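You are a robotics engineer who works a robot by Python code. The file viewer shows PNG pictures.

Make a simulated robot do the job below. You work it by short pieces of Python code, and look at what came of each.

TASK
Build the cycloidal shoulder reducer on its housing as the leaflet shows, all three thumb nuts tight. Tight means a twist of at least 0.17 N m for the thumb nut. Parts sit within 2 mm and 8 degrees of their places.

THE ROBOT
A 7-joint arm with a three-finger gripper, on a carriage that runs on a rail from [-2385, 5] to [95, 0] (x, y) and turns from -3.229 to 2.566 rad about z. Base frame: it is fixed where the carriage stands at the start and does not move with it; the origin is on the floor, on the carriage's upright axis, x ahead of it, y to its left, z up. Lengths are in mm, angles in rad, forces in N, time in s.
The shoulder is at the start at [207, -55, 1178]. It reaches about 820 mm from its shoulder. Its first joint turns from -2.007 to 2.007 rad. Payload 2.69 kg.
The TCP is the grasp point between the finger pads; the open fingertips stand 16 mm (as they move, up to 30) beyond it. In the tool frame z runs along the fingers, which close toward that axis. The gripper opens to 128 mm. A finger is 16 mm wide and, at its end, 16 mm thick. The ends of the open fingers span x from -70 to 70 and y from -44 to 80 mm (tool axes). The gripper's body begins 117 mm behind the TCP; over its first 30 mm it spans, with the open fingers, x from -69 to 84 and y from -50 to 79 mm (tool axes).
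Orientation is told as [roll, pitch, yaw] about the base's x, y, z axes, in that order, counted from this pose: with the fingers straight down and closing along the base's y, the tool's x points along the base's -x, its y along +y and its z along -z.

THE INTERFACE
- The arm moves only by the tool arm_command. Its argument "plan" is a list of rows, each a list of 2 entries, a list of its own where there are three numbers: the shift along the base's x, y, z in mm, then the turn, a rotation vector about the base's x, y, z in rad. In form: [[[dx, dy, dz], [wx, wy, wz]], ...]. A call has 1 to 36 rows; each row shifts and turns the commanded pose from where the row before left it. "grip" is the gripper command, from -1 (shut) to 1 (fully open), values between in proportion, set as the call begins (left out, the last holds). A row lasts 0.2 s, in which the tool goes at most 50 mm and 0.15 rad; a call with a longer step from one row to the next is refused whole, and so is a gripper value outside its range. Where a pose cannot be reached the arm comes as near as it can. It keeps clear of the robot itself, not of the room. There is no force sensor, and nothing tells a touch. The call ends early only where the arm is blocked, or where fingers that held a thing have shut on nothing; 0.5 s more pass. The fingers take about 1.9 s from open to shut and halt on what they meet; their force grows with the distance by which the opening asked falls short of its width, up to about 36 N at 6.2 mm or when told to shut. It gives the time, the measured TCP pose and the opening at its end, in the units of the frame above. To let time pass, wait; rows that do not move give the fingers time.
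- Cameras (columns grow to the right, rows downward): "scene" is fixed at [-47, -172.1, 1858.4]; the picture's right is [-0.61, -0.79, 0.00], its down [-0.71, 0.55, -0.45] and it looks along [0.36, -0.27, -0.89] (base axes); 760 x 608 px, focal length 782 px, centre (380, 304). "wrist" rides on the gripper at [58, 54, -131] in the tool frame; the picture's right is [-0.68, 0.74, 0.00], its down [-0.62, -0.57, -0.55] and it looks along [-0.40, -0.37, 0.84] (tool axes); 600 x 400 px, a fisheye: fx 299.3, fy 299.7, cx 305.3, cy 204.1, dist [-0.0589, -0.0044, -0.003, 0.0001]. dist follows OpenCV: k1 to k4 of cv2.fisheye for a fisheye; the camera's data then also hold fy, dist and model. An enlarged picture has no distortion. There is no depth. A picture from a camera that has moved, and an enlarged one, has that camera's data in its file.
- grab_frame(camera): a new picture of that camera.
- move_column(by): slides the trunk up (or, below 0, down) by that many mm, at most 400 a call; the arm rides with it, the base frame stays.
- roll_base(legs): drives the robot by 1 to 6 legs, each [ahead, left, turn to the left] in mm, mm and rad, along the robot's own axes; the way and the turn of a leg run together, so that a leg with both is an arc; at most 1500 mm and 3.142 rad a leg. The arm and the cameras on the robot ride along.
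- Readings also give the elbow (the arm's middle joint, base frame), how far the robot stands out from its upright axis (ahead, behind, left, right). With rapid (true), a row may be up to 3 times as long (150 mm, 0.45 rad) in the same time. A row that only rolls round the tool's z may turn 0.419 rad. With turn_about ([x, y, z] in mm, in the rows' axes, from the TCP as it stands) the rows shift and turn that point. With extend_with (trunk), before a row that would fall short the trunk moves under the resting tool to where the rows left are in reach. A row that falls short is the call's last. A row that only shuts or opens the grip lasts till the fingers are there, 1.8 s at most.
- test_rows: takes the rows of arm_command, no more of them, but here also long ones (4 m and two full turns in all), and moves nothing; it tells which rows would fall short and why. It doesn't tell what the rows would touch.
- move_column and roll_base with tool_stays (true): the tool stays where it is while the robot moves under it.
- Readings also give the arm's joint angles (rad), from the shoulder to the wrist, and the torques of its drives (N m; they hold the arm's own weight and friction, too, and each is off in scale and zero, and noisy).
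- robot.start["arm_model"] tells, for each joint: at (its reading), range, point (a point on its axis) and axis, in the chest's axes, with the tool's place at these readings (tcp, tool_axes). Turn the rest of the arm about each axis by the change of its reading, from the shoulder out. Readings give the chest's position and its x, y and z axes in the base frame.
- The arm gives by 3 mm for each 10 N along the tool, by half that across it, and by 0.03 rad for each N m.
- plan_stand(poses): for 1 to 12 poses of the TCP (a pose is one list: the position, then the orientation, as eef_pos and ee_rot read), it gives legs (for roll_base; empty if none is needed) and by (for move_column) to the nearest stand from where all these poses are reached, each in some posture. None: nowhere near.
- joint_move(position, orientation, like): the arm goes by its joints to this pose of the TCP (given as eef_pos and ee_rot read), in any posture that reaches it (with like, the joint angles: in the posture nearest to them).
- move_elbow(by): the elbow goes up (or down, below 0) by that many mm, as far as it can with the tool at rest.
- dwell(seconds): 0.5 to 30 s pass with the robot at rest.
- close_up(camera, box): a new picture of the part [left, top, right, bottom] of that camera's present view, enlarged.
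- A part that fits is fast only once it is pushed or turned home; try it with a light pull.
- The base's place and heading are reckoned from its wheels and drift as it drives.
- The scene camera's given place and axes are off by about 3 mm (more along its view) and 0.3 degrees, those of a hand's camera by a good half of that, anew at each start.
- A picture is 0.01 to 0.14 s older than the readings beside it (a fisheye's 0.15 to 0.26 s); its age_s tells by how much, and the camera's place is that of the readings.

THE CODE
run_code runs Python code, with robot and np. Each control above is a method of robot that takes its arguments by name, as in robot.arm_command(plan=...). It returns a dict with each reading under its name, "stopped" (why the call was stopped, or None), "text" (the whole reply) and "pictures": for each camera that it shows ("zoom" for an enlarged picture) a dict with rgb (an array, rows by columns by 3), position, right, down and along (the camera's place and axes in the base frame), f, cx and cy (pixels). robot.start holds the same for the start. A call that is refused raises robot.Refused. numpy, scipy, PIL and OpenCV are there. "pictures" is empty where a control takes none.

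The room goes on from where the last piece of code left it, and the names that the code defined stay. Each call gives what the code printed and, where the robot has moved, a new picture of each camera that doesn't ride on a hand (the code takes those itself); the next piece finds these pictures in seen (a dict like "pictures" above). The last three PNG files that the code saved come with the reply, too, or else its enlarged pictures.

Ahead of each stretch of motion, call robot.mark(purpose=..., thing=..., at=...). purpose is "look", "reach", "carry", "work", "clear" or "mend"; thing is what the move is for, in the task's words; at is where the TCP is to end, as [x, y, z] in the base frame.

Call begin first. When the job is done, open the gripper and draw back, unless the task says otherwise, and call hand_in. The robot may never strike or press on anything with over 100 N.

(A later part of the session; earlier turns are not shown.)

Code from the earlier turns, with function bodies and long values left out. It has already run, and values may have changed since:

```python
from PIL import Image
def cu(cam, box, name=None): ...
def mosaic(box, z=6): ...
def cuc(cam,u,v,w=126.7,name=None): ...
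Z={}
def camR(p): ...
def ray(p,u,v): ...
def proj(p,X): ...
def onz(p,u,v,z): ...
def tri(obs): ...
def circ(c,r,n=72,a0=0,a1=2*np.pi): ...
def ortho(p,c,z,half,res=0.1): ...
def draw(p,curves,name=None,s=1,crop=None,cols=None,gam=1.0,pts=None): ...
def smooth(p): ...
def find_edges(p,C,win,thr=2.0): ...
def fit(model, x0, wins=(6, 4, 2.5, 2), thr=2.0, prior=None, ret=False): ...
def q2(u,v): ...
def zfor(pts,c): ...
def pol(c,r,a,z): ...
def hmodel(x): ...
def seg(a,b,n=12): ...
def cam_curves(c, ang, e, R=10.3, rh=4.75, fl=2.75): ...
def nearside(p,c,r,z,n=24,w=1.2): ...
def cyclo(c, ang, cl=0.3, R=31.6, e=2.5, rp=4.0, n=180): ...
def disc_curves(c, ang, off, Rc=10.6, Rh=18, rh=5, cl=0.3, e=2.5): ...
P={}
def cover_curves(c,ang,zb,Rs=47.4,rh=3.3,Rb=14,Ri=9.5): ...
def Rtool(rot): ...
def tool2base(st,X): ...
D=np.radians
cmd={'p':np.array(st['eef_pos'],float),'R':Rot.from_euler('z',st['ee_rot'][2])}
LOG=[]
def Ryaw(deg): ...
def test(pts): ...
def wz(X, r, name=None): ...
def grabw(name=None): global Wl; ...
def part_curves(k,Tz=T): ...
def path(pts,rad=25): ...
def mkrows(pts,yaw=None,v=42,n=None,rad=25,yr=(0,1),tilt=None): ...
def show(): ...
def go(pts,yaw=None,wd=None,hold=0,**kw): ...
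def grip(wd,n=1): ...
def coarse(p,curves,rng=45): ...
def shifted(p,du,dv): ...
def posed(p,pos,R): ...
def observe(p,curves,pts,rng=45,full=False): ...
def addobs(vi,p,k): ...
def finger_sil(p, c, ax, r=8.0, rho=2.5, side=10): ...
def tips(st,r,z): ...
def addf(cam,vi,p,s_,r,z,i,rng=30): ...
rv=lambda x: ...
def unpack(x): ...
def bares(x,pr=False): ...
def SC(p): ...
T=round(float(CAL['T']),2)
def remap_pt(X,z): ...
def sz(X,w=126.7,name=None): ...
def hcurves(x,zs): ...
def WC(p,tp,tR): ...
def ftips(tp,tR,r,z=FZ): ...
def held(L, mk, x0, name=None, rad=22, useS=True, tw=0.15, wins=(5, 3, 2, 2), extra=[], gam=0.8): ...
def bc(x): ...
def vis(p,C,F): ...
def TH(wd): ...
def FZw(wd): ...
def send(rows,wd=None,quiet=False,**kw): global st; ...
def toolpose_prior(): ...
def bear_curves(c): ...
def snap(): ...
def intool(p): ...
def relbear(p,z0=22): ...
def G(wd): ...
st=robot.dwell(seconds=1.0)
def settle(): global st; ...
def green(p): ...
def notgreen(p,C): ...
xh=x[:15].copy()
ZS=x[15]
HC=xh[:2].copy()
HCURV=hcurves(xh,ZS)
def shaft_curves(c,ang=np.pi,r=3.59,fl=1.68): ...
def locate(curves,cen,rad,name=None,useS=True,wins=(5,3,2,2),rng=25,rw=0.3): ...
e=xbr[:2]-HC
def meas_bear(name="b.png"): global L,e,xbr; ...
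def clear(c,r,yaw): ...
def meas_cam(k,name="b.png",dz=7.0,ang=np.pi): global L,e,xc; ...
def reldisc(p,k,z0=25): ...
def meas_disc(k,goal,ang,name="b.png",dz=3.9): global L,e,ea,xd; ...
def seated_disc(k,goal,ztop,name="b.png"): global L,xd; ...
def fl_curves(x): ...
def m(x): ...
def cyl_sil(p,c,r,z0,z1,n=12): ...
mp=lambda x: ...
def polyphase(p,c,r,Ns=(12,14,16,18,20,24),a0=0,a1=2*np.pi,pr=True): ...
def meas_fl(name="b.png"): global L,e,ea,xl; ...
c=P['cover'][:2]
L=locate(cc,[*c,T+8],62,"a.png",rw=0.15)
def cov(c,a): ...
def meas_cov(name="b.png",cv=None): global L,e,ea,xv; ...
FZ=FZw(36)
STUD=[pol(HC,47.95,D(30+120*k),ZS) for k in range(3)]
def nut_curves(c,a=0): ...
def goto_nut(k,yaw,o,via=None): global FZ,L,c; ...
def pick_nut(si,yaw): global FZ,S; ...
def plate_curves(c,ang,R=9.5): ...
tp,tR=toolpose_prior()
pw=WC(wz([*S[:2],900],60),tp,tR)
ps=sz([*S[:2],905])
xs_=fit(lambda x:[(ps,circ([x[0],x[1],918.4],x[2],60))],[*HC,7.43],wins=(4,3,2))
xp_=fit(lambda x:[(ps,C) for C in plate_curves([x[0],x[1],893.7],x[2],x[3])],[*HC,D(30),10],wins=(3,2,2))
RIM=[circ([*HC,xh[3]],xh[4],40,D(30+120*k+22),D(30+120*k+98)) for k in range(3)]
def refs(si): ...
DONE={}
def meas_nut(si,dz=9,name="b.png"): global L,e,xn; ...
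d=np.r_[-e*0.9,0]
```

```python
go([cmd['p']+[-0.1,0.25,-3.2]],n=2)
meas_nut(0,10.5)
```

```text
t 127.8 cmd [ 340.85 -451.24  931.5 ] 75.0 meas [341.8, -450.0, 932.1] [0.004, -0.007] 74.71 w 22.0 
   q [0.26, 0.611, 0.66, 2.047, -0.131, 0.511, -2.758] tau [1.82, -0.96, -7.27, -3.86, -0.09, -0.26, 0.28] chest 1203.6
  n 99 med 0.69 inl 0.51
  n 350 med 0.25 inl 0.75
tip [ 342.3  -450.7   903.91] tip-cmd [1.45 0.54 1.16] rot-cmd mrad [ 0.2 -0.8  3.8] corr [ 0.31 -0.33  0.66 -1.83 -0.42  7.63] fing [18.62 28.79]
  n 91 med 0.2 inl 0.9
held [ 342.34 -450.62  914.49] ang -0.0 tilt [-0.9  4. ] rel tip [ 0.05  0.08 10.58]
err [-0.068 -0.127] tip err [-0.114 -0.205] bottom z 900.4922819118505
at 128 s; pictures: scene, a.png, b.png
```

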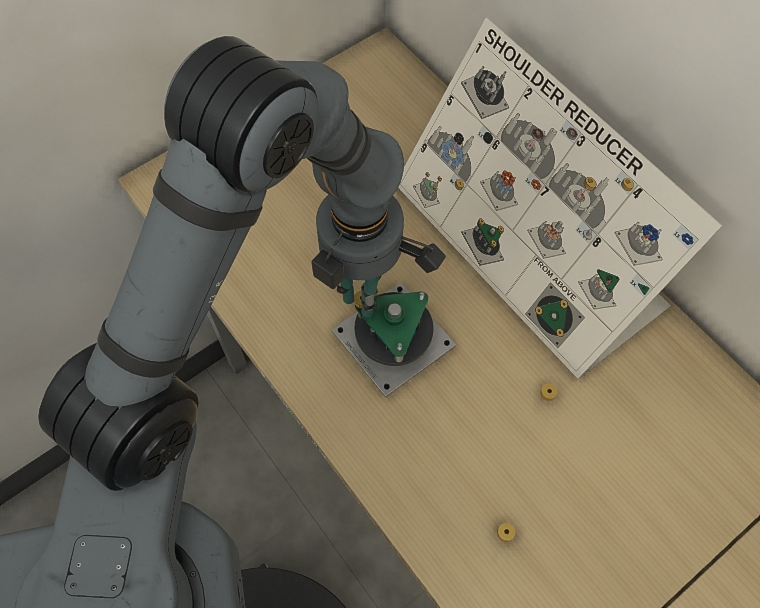

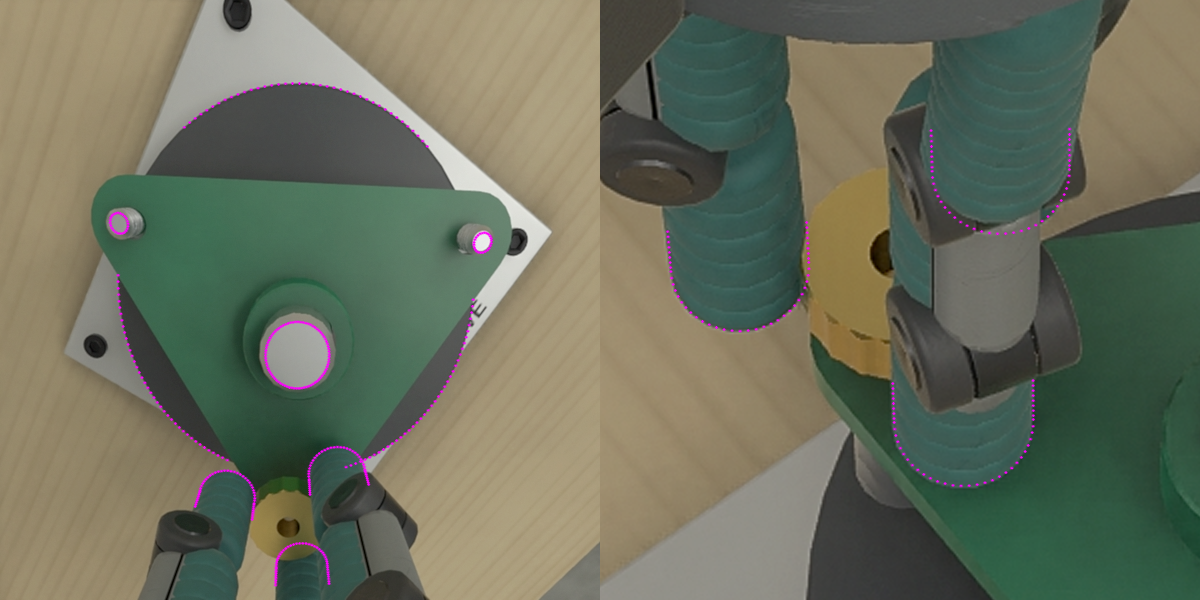

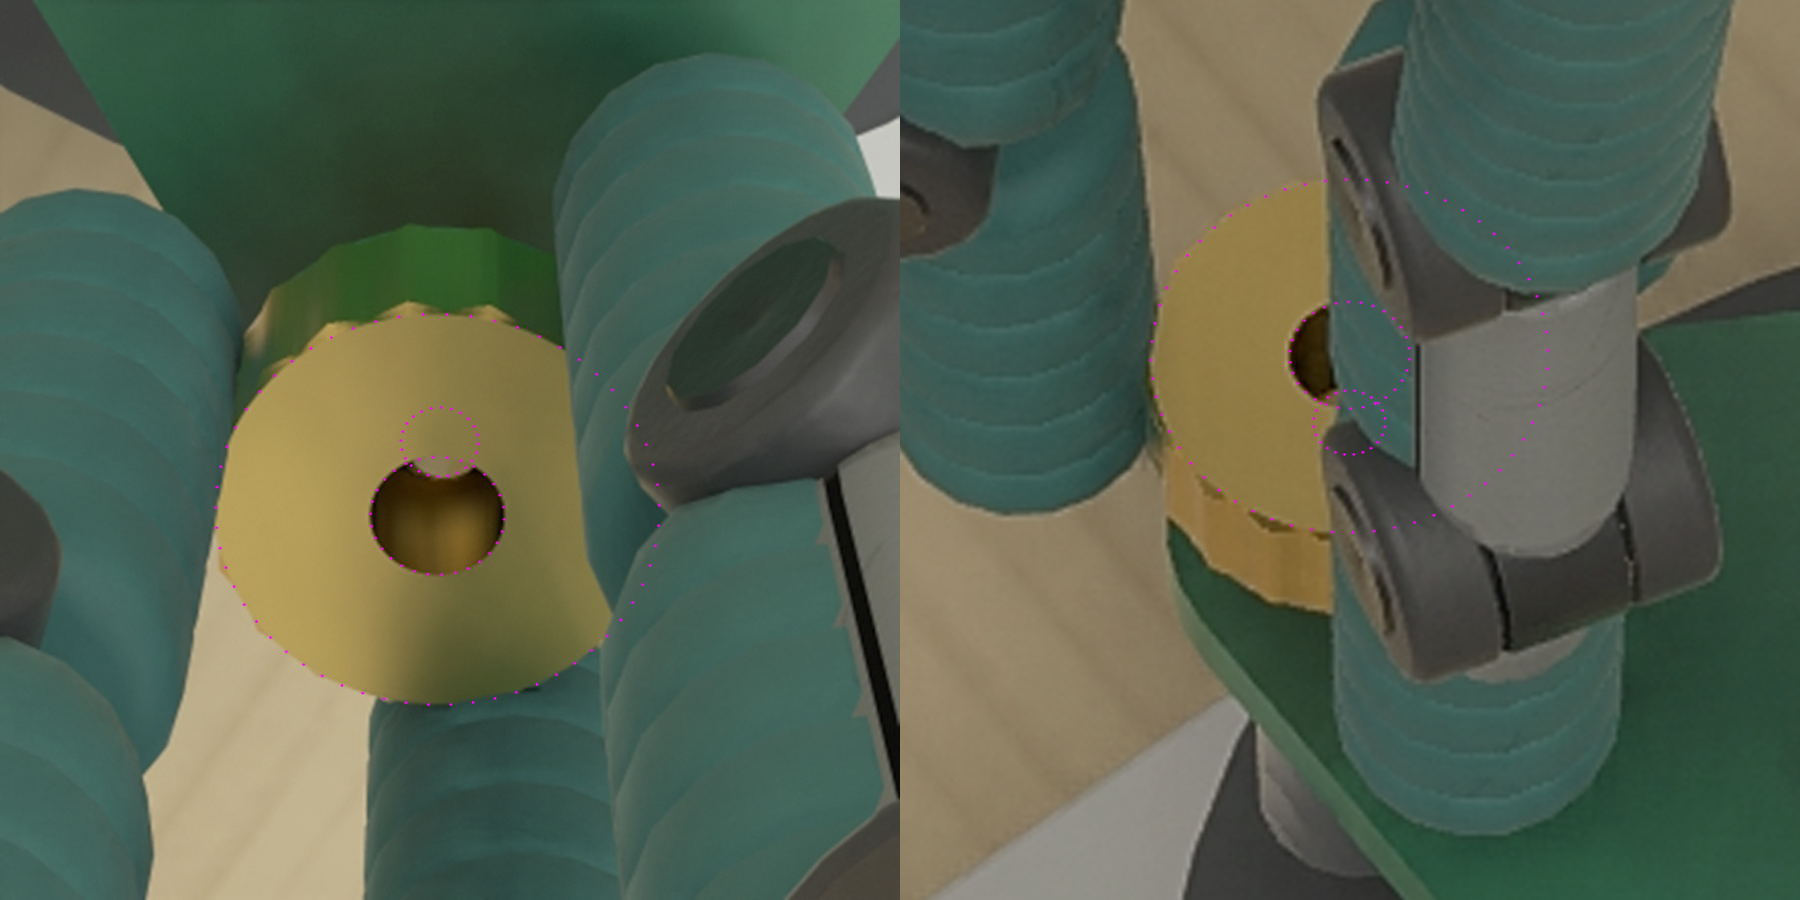

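```python
go([cmd['p']+[0.05,0.1,-4]],n=3)
meas_nut(0,10.5)
```

```text
t 129.1 cmd [ 340.9  -451.14  927.5 ] 75.0 meas [342.0, -449.8, 930.9] [-0.001, -0.002] 74.77 w 22.0 
   q [0.258, 0.614, 0.661, 2.058, -0.12, 0.49, -2.759] tau [1.6, 0.4, -6.26, -1.56, -0.27, 0.02, 0.31] chest 1203.7
  n 100 med 0.67 inl 0.54
  n 343 med 0.24 inl 0.76
tip [ 342.1  -450.38  902.47] tip-cmd [1.2  0.76 3.72] rot-cmd mrad [-0.8 -2.4  4.8] corr [-0.14  0.42  0.71 -0.81 -0.6   9.66] fing [18.61 28.8 ]
  n 92 med 0.18 inl 0.88
held [ 342.09 -450.34  912.71] ang -0.0 tilt [ 2.8 -0.2] rel tip [-0.01  0.04 10.24]
err [-0.326  0.153] tip err [-0.311  0.114] bottom z 898.7137915231557
at 130 s; pictures: scene, a.png, b.png
```

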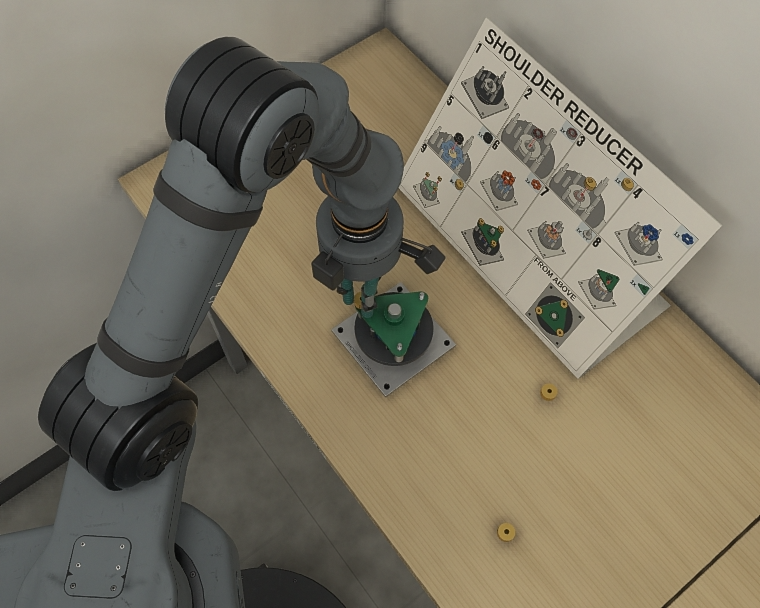

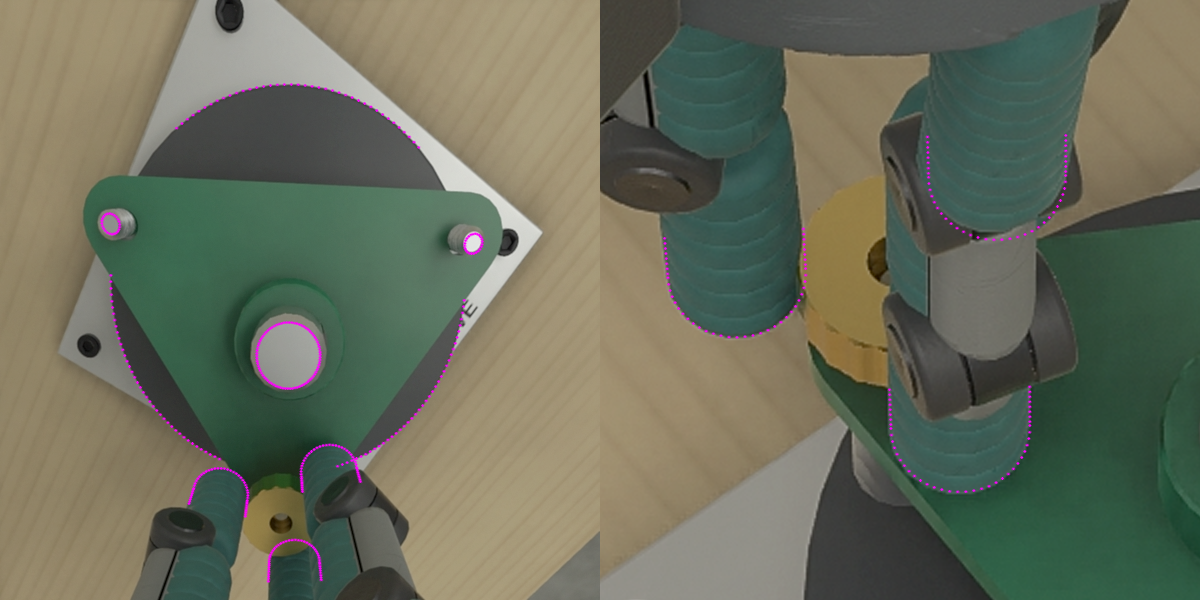

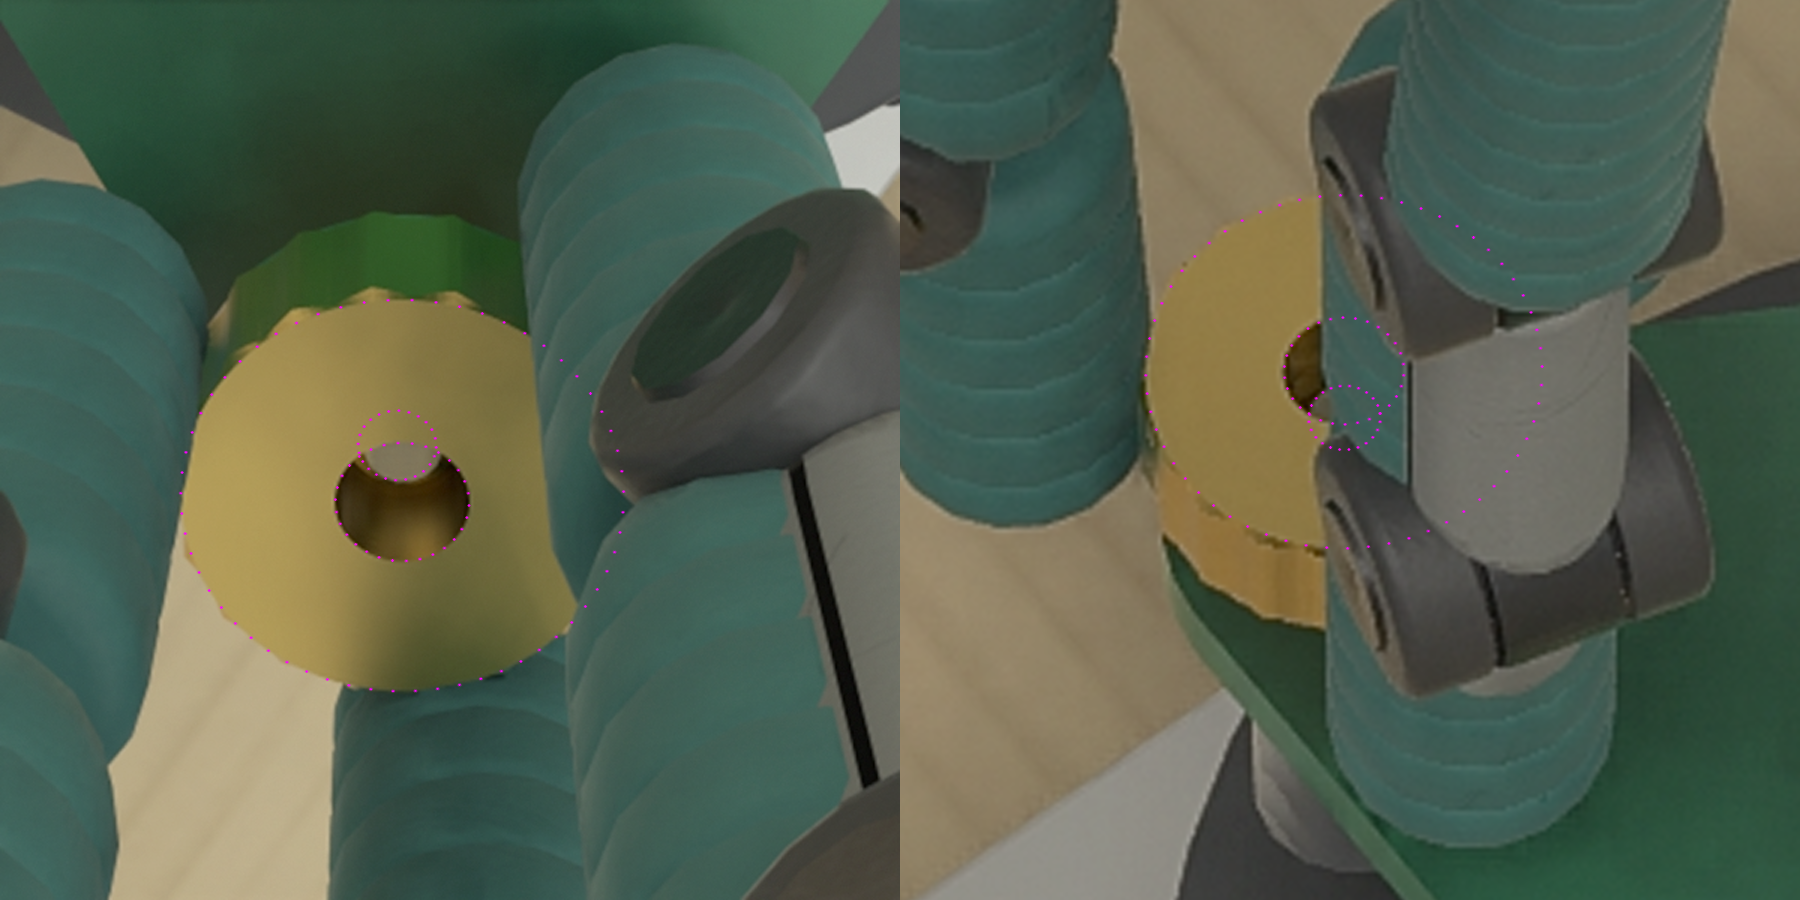

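```python
def rollrows(deg,vmax=0.40):
    a=D(deg);N=1
    while True:
        w=np.minimum(np.minimum(np.arange(N)+0.8,np.arange(N)[::-1]+0.6),2.0);w=w/w.sum()*a
        if np.abs(w).max()<=vmax: break
        N+=1
    return [[[0,0,0],[0,0,float(x)]] for x in w]
robot.mark(purpose="work",thing="thumb nut",at=list(map(float,cmd['p'])))
print(robot.test_rows(plan=rollrows(-318))['text'])
send(rollrows(-318,0.36))
meas_nut(0,10.3)
```

```text
every row is in reach
t 133.6 cmd [ 340.9  -451.14  927.5 ] -243.0 meas [343.0, -450.7, 929.5] [0.002, -0.003] 117.23 w 22.0 
   q [-0.311, 1.314, 0.826, 1.66, -0.208, 0.764, 2.59] tau [0.87, -1.23, -7.47, -3.16, 0.1, 0.21, 0.37] chest 1204.0
  n 92 med 0.61 inl 0.58
  n 317 med 0.33 inl 0.81
tip [ 342.33 -450.62  900.31] tip-cmd [1.43 0.52 1.56] rot-cmd mrad [-3.1  4.6  4.1] corr [-0.12 -0.09 -0.37 -3.63  0.21 -0.02] fing [18.61 28.83]
  n 104 med 0.3 inl 0.83
held [ 342.32 -450.61  911.05] ang 0.0 tilt [-4.1  0.5] rel tip [-0.02  0.01 10.75]
err [-0.095 -0.118] tip err [-0.08  -0.124] bottom z 897.0527598724123
at 134 s; pictures: scene, a.png, b.png
```

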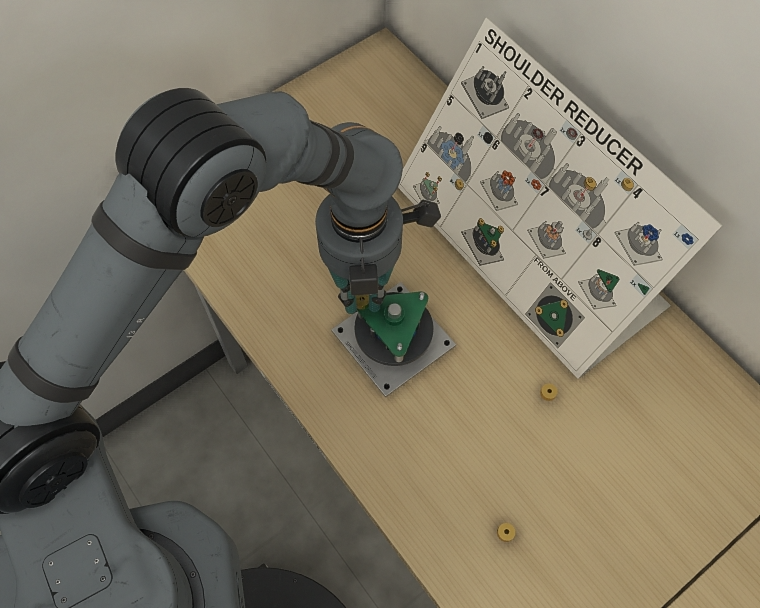

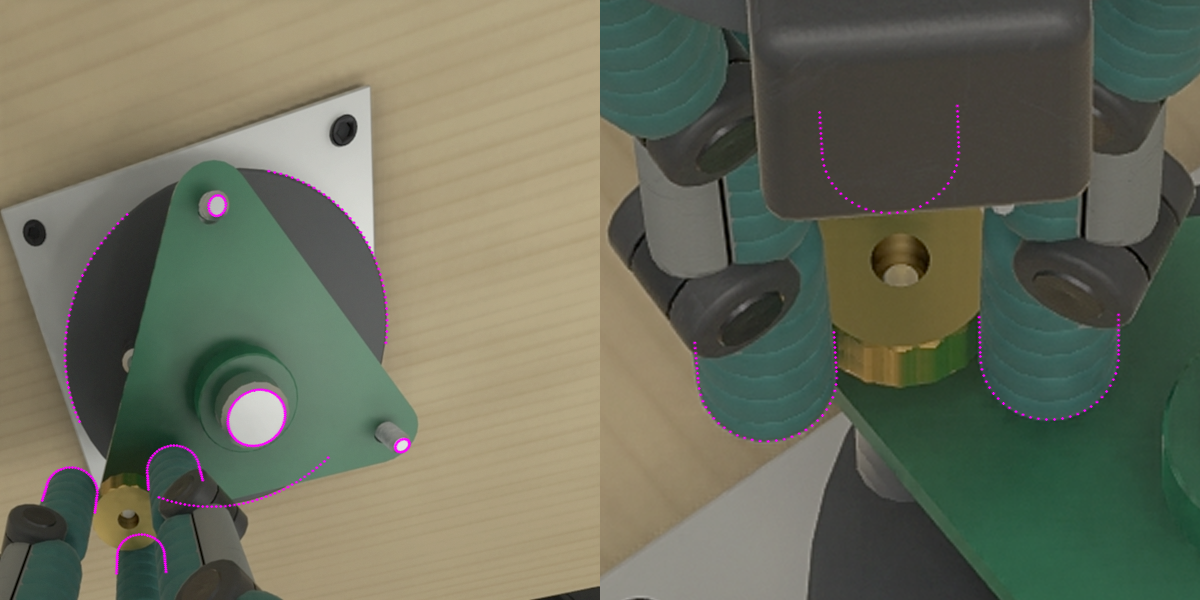

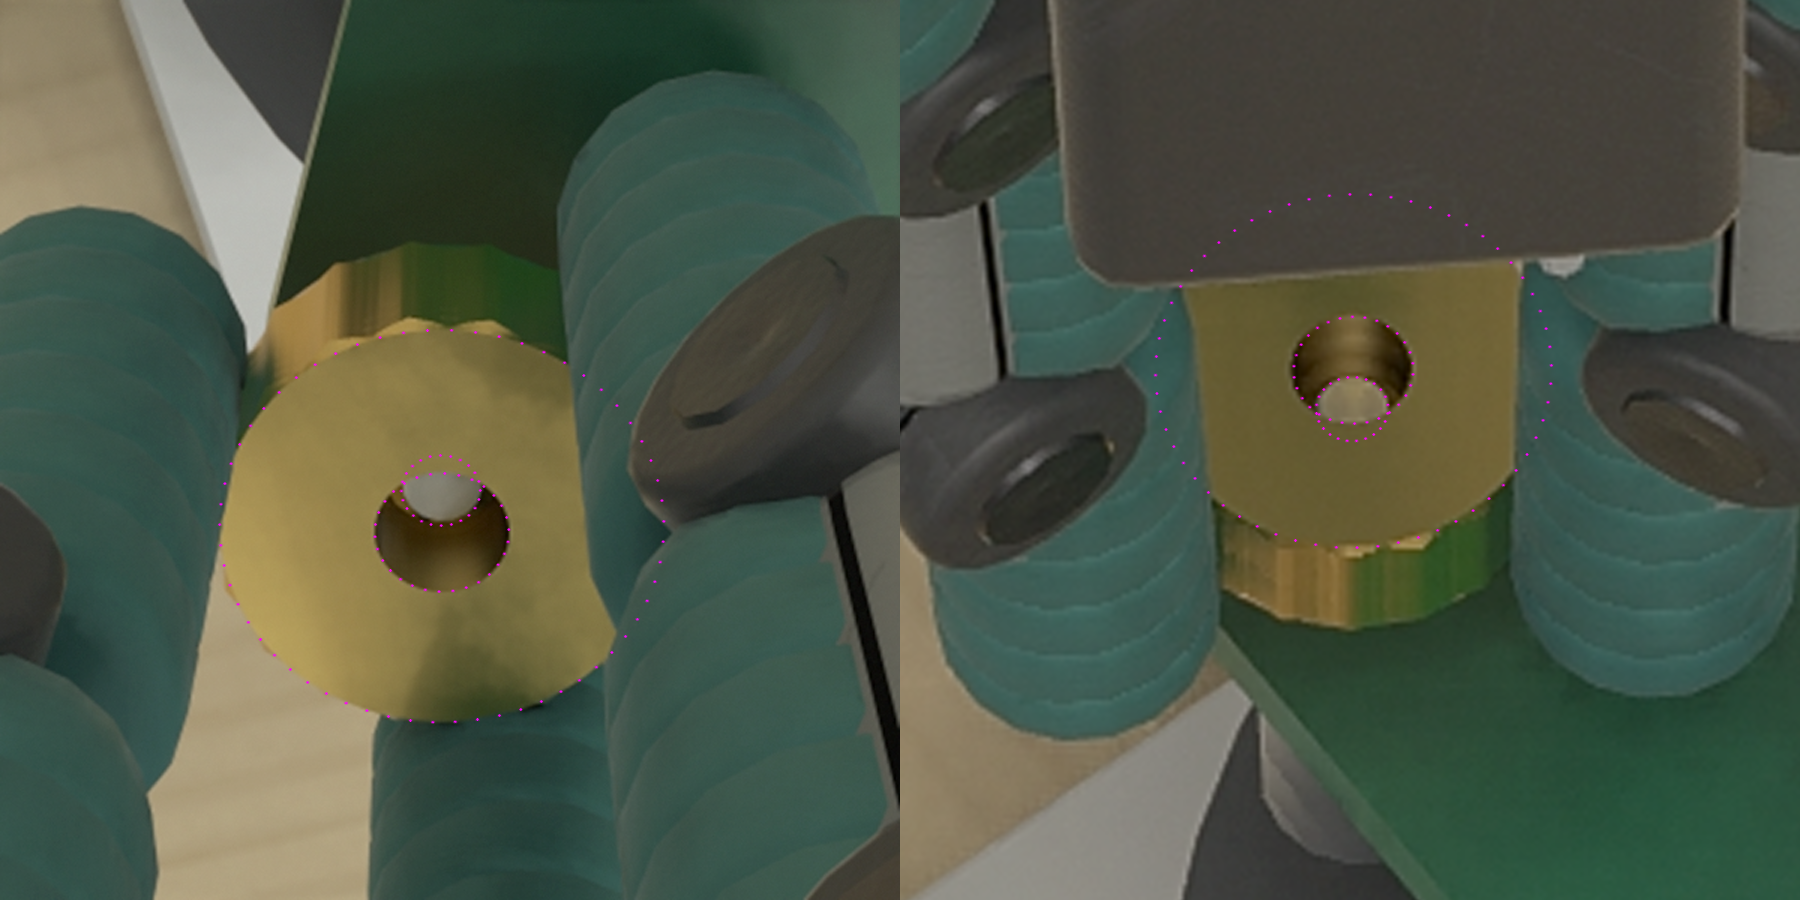

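```python
def tau7(n=1):
    global st
    v=[st['joint torques'][6]]
    return v
def rewind(deg,sq=19):
    grip(29,1);send(rollrows(deg,0.41));grip(sq,2)
NB=[272,138,332,198]
def nsnap(): return cu("wrist",NB)['rgb']
rewind(300)
a0=nsnap()
rows=rollrows(-300,0.36)
send([[[0,0,-1.2],[0,0,-0.1]]]+rollrows(-294.3,0.36))
meas_nut(0,10.3);a1=nsnap()
Image.fromarray(np.hstack([a0,a1])).save("c.png")
```

```text
t 134.6 cmd [ 340.9  -451.14  927.5 ] -243.0 meas [342.2, -450.1, 926.7] [0.004, -0.002] 117.17 w 29.1 
   q [-0.312, 1.316, 0.829, 1.662, -0.206, 0.757, 2.594] tau [1.25, -0.56, -9.08, -4.22, -0.12, -0.07, 0.35] chest 1203.9
t 138.0 cmd [ 340.9  -451.14  927.5 ] 57.0 meas [341.5, -451.2, 928.2] [0.0, -0.006] 57.24 w 29.1 
   q [0.243, 0.639, 0.674, 2.042, -0.115, 0.497, -2.468] tau [0.49, -0.38, -7.45, -2.86, 0.14, -0.09, 0.34] chest 1203.4
t 139.0 cmd [ 340.9  -451.14  927.5 ] 57.0 meas [341.3, -451.1, 928.0] [0.001, -0.007] 57.07 w 21.9 
   q [0.243, 0.639, 0.674, 2.044, -0.113, 0.497, -2.47] tau [1.16, -0.8, -7.38, -3.46, -0.13, 0.08, 0.36] chest 1203.4
t 142.8 cmd [ 340.9  -451.14  926.3 ] -243.03 meas [341.1, -450.9, 926.9] [0.001, -0.002] 116.83 w 21.9 
   q [-0.293, 1.299, 0.826, 1.677, -0.195, 0.745, 2.594] tau [1.79, 0.58, -7.71, -3.41, -0.54, 0.24, 0.36] chest 1203.9
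  n 95 med 0.5 inl 0.6
  n 301 med 0.32 inl 0.8
tip [ 342.33 -450.65  897.41] tip-cmd [ 1.43  0.48 -0.13] rot-cmd mrad [-3.9  0.7 -2.9] corr [ 0.56 -0.11 -0.69 -4.06  0.2   0.13] fing [18.58 28.76]
  n 103 med 0.29 inl 0.81
held [ 342.32 -450.63  910.14] ang -0.0 tilt [-5.9  0.6] rel tip [-0.01  0.02 12.72]
err [-0.094 -0.137] tip err [-0.085 -0.161] bottom z 896.1367213811931
at 143 s; pictures: scene, a.png, b.png, c.png
```

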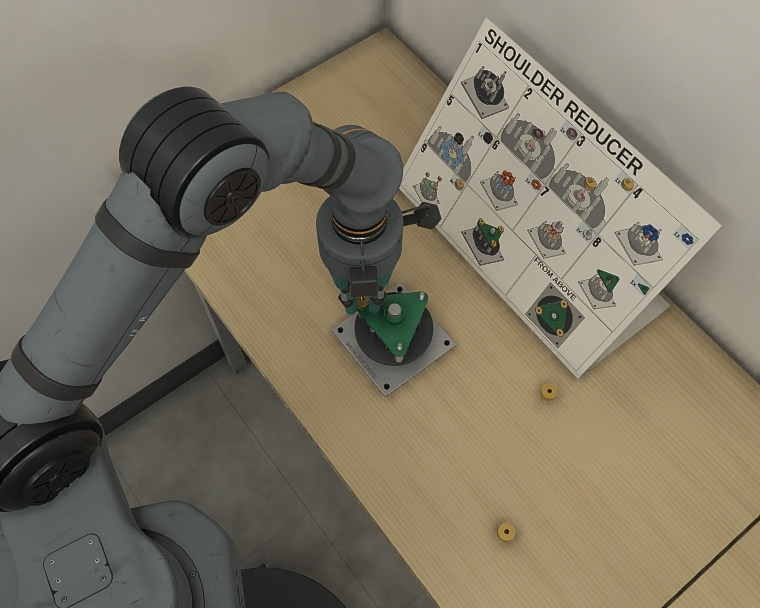

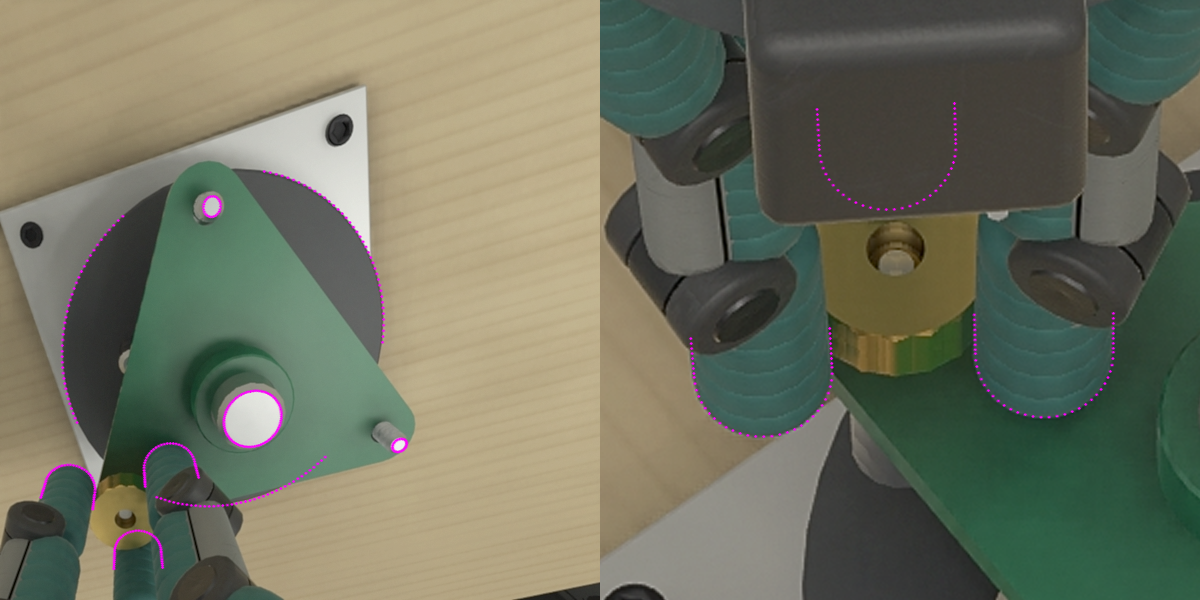

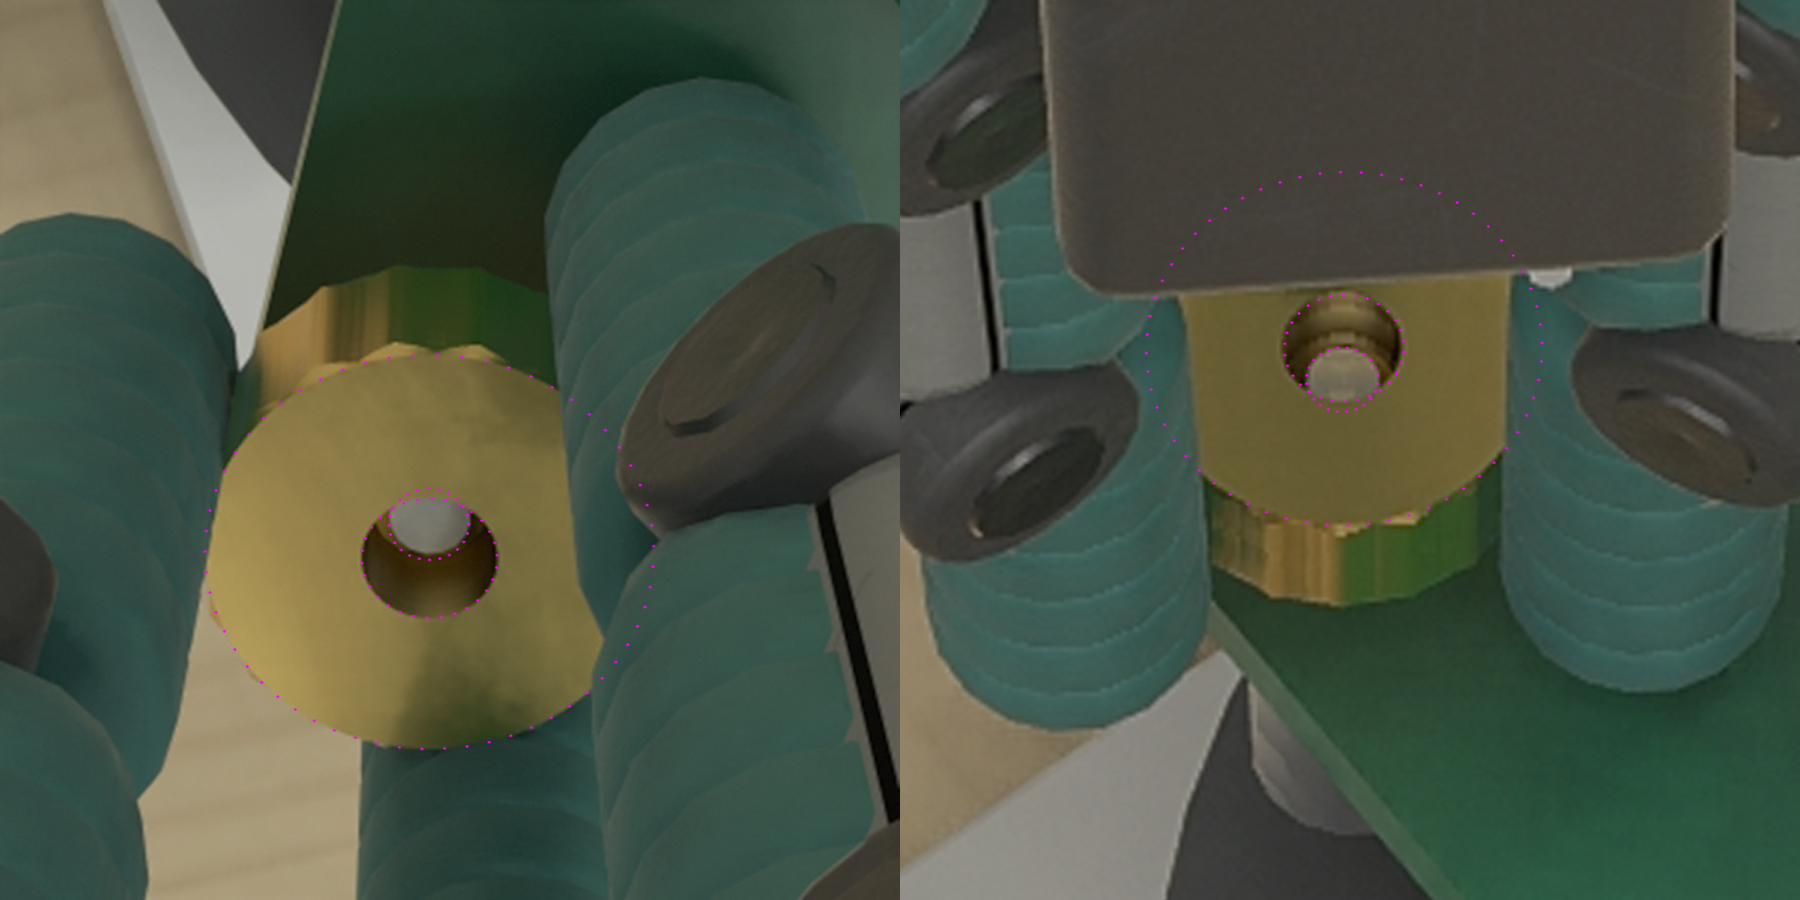

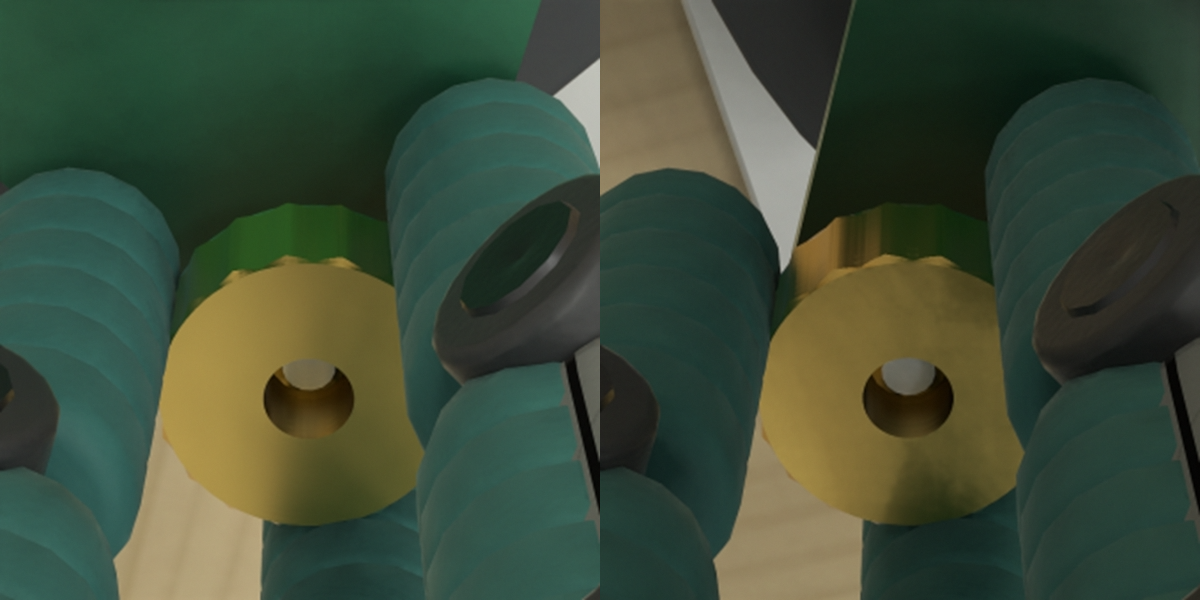

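```python
pn=Z['n1_side'];psn=SC(Z['fl'])
x=fit(lambda x:[(q,C) for q in (shifted(pn,x[3]*.7,x[3]*.7),psn) for C in nut_curves(x[:3])],[*P['n1'][:2],T+14.3,0],wins=(9,6,3,2));print('nut height',x[2]-T,x[3])
TOT=618
rewind(320)
a0=nsnap()
send(rollrows(-295,0.38));TOT+=295
meas_nut(0,12.3);a1=nsnap()
Image.fromarray(np.hstack([a0,a1])).save("c.png")
```

```text
n 180 med 0.14 inl 0.99
nut height 14.469449635056776 -0.9154474196315735
t 143.8 cmd [ 340.9  -451.14  926.3 ] -243.03 meas [340.6, -450.0, 925.2] [-0.001, -0.002] 116.71 w 29.0 
   q [-0.295, 1.302, 0.827, 1.681, -0.194, 0.74, 2.595] tau [1.05, -0.56, -8.75, -4.24, -0.09, -0.11, 0.3] chest 1203.9
t 147.4 cmd [ 340.9  -451.14  926.3 ] 76.97 meas [341.3, -451.0, 926.4] [0.002, -0.001] 77.18 w 29.0 
   q [0.258, 0.614, 0.674, 2.056, -0.119, 0.48, -2.798] tau [1.02, 0.0, -7.49, -2.76, 0.04, -0.15, 0.37] chest 1203.6
t 148.4 cmd [ 340.9  -451.14  926.3 ] 76.97 meas [341.5, -451.5, 926.2] [0.002, -0.001] 77.18 w 22.7 
   q [0.258, 0.614, 0.675, 2.056, -0.117, 0.478, -2.8] tau [1.6, -0.34, -7.37, -2.97, 0.07, -0.06, 0.34] chest 1203.7
t 152.1 cmd [ 340.9  -451.14  926.3 ] -218.03 meas [341.6, -450.8, 925.3] [0.0, -0.003] 141.92 w 22.1 
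   q [-0.264, 1.265, 0.817, 1.702, -0.192, 0.728, 2.164] tau [0.64, -0.81, -9.94, -5.03, 0.09, -0.41, 0.27] chest 1203.4
  n 94 med 0.62 inl 0.55
  n 299 med 0.29 inl 0.79
tip [ 342.26 -450.57  896.42] tip-cmd [ 1.36  0.57 -1.12] rot-cmd mrad [1.  2.  2.5] corr [ 0.81 -0.51  0.05 -1.78 -0.29  3.49] fing [18.59 28.85]
  n 104 med 0.24 inl 0.92
held [ 342.28 -450.61  909.46] ang -0.0 tilt [-2.8  0.4] rel tip [ 0.02 -0.04 13.04]
err [-0.129 -0.119] tip err [-0.148 -0.078] bottom z 895.4628871981694
at 153 s; pictures: scene, a.png, b.png, c.png
```

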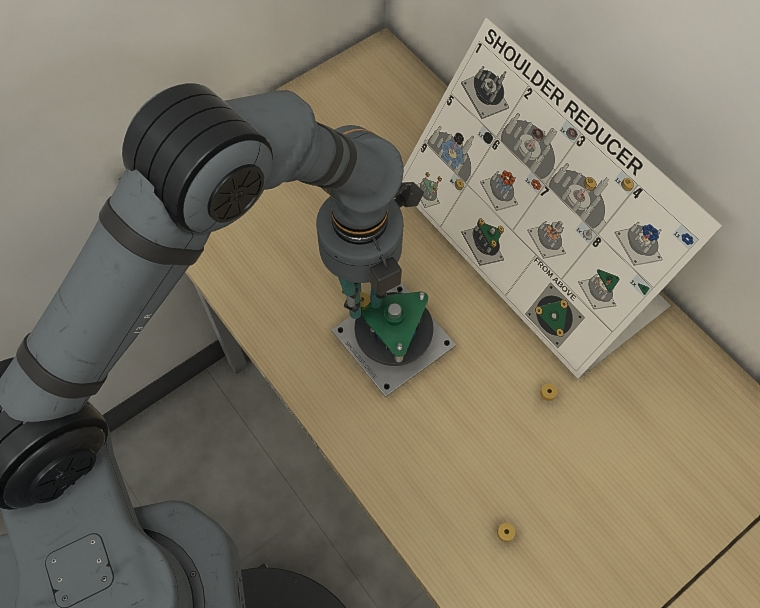

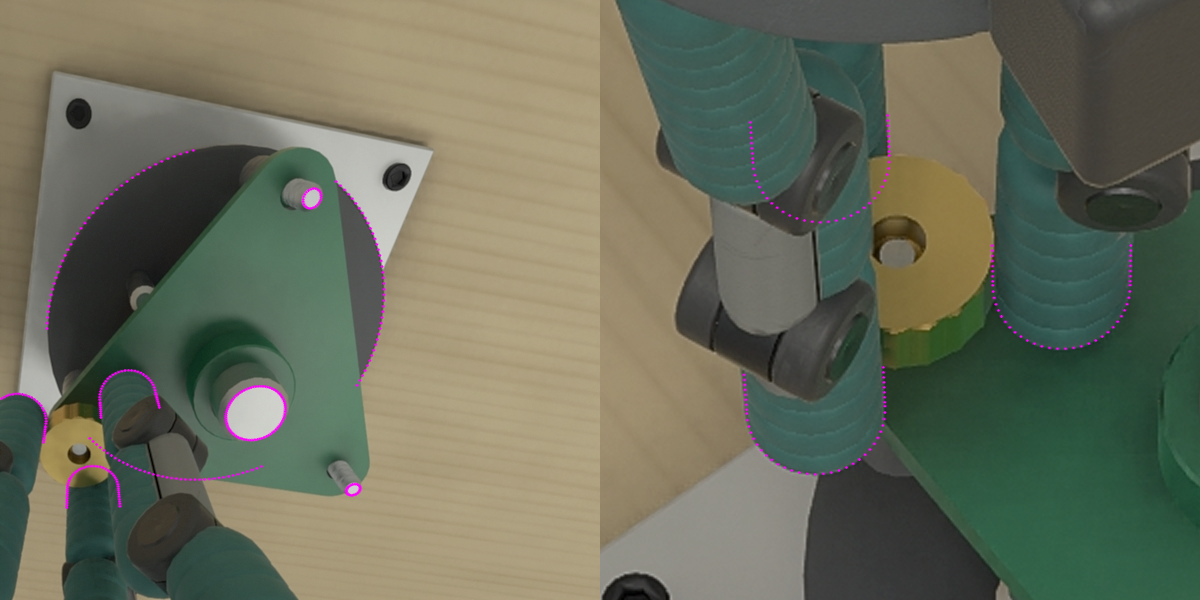

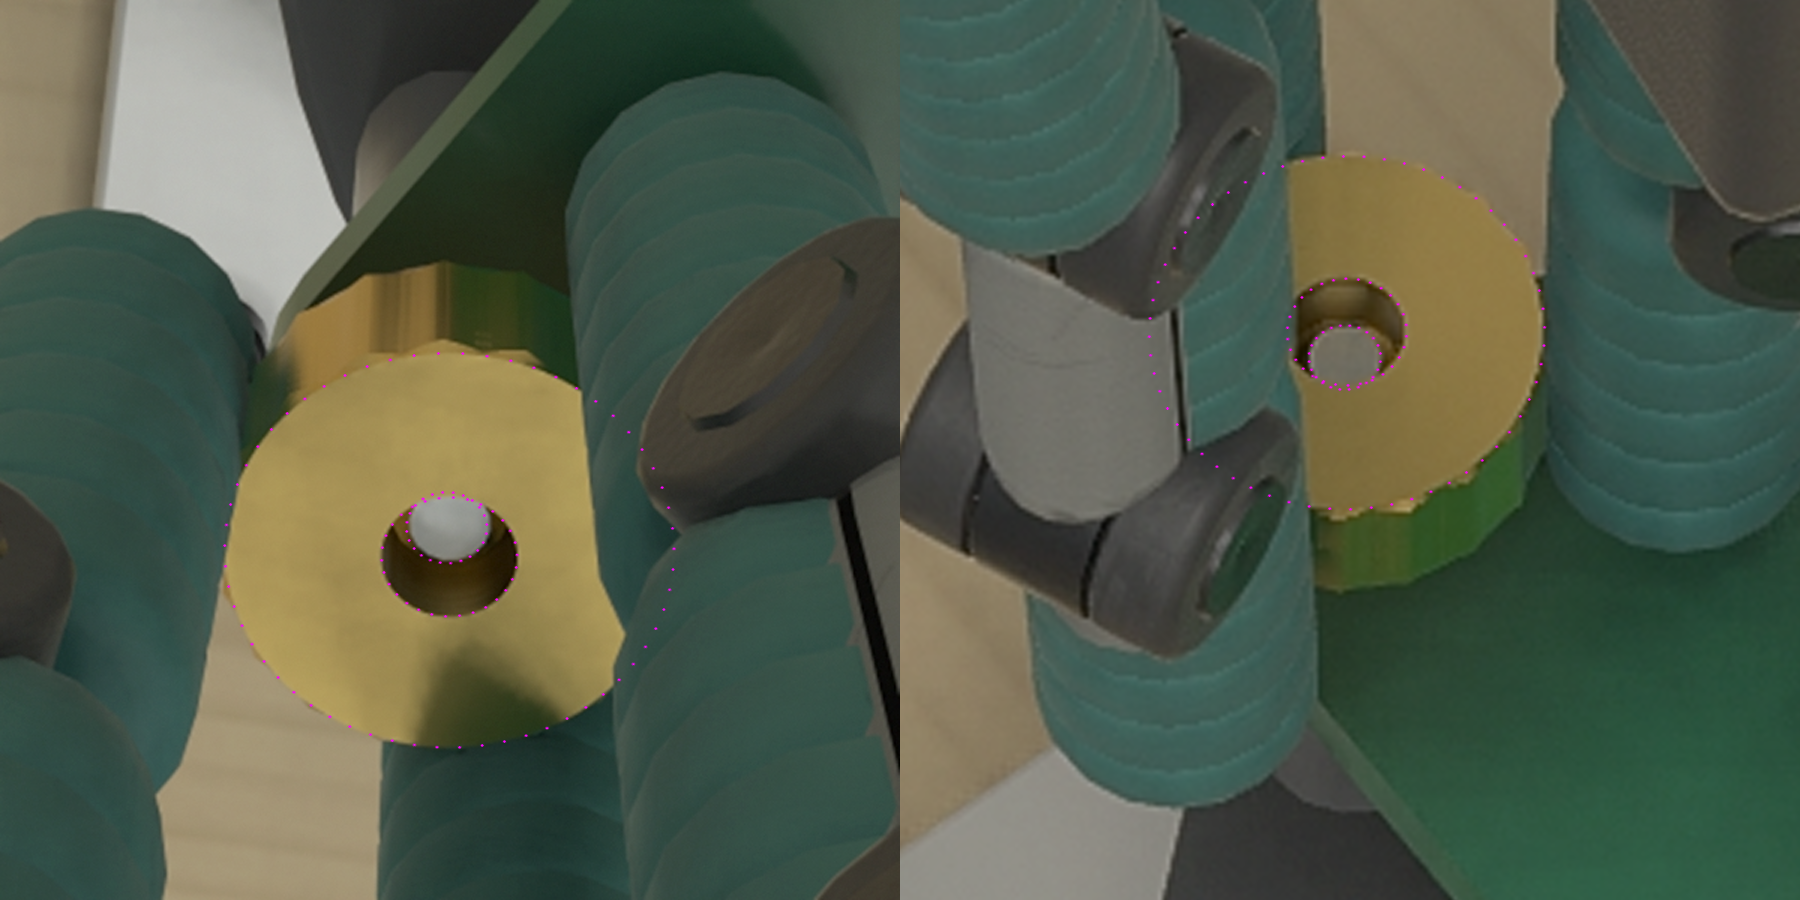

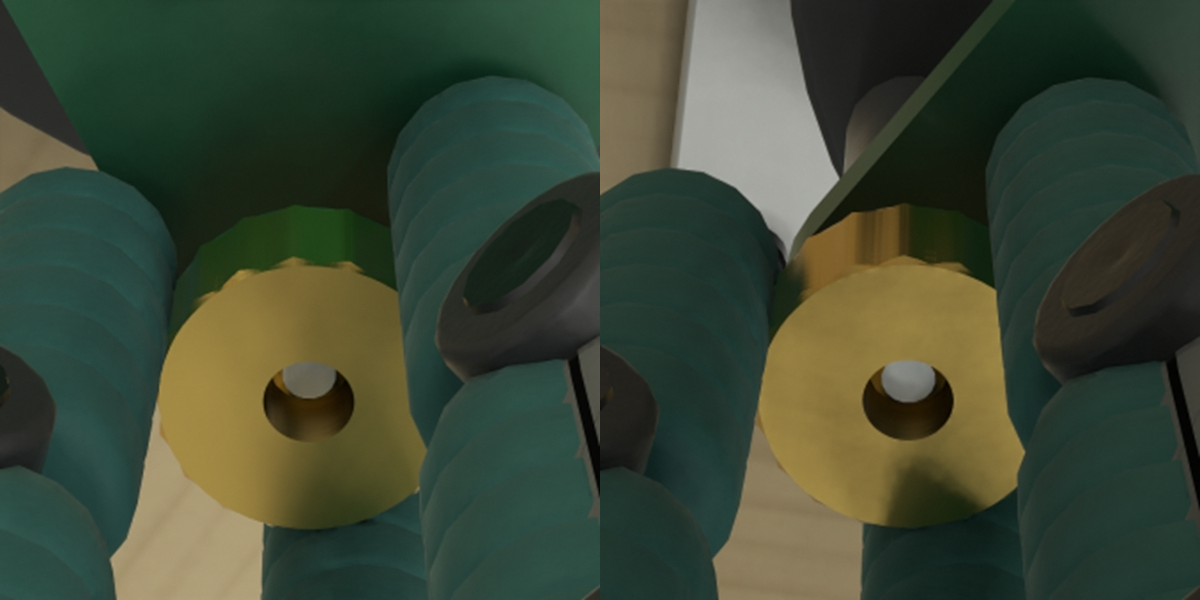

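```python
rewind(295)
a0=nsnap()
send(rollrows(-320,0.38));TOT+=320
meas_nut(0,12.3);a1=nsnap()
Image.fromarray(np.hstack([a0,a1])).save("c.png")
t7=np.array([l[2]['joint torques'][6] for l in LOG[:-1]]);print(t7.mean(),t7.std(),st['joint torques'][6],TOT)
```

```text
t 153.2 cmd [ 340.9  -451.14  926.3 ] -218.03 meas [341.9, -450.1, 926.4] [0.0, -0.003] 141.92 w 29.2 
   q [-0.264, 1.264, 0.813, 1.7, -0.192, 0.731, 2.164] tau [1.59, -0.66, -8.87, -4.2, -0.08, 0.02, 0.32] chest 1203.5
t 156.6 cmd [ 340.9  -451.14  926.3 ] 76.97 meas [341.9, -451.8, 925.2] [-0.002, -0.005] 77.23 w 29.2 
   q [0.274, 0.592, 0.674, 2.059, -0.113, 0.475, -2.796] tau [1.57, -0.94, -7.21, -2.89, -0.01, 0.02, 0.3] chest 1203.6
t 157.5 cmd [ 340.9  -451.14  926.3 ] 76.97 meas [341.6, -451.5, 925.0] [-0.004, -0.003] 76.83 w 22.4 
   q [0.274, 0.595, 0.674, 2.061, -0.113, 0.475, -2.789] tau [1.1, -0.71, -7.21, -2.83, -0.04, -0.13, 0.43] chest 1203.6
t 161.3 cmd [ 340.9  -451.14  926.3 ] -243.03 meas [341.5, -451.3, 925.2] [0.001, 0.001] 117.0 w 22.0 
   q [-0.295, 1.3, 0.826, 1.676, -0.194, 0.745, 2.59] tau [1.56, -0.66, -8.56, -4.78, 0.1, -0.17, 0.48] chest 1203.6
  n 88 med 0.5 inl 0.62
  n 299 med 0.31 inl 0.8
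tip [ 342.32 -450.58  897.16] tip-cmd [ 1.42  0.56 -0.39] rot-cmd mrad [-0.7  0.2  0.3] corr [-0.1   0.04  0.43 -0.19  0.13  0.05] fing [18.66 28.88]
  n 102 med 0.24 inl 0.85
held [ 342.33 -450.56  908.86] ang -0.0 tilt [-0.4  0.9] rel tip [ 0.01  0.02 11.69]
err [-0.079 -0.069] tip err [-0.087 -0.088] bottom z 894.855950251088
0.3295505617977528 0.046661826959410846 0.28 1233
at 162 s; pictures: scene, a.png, b.png, c.png
```

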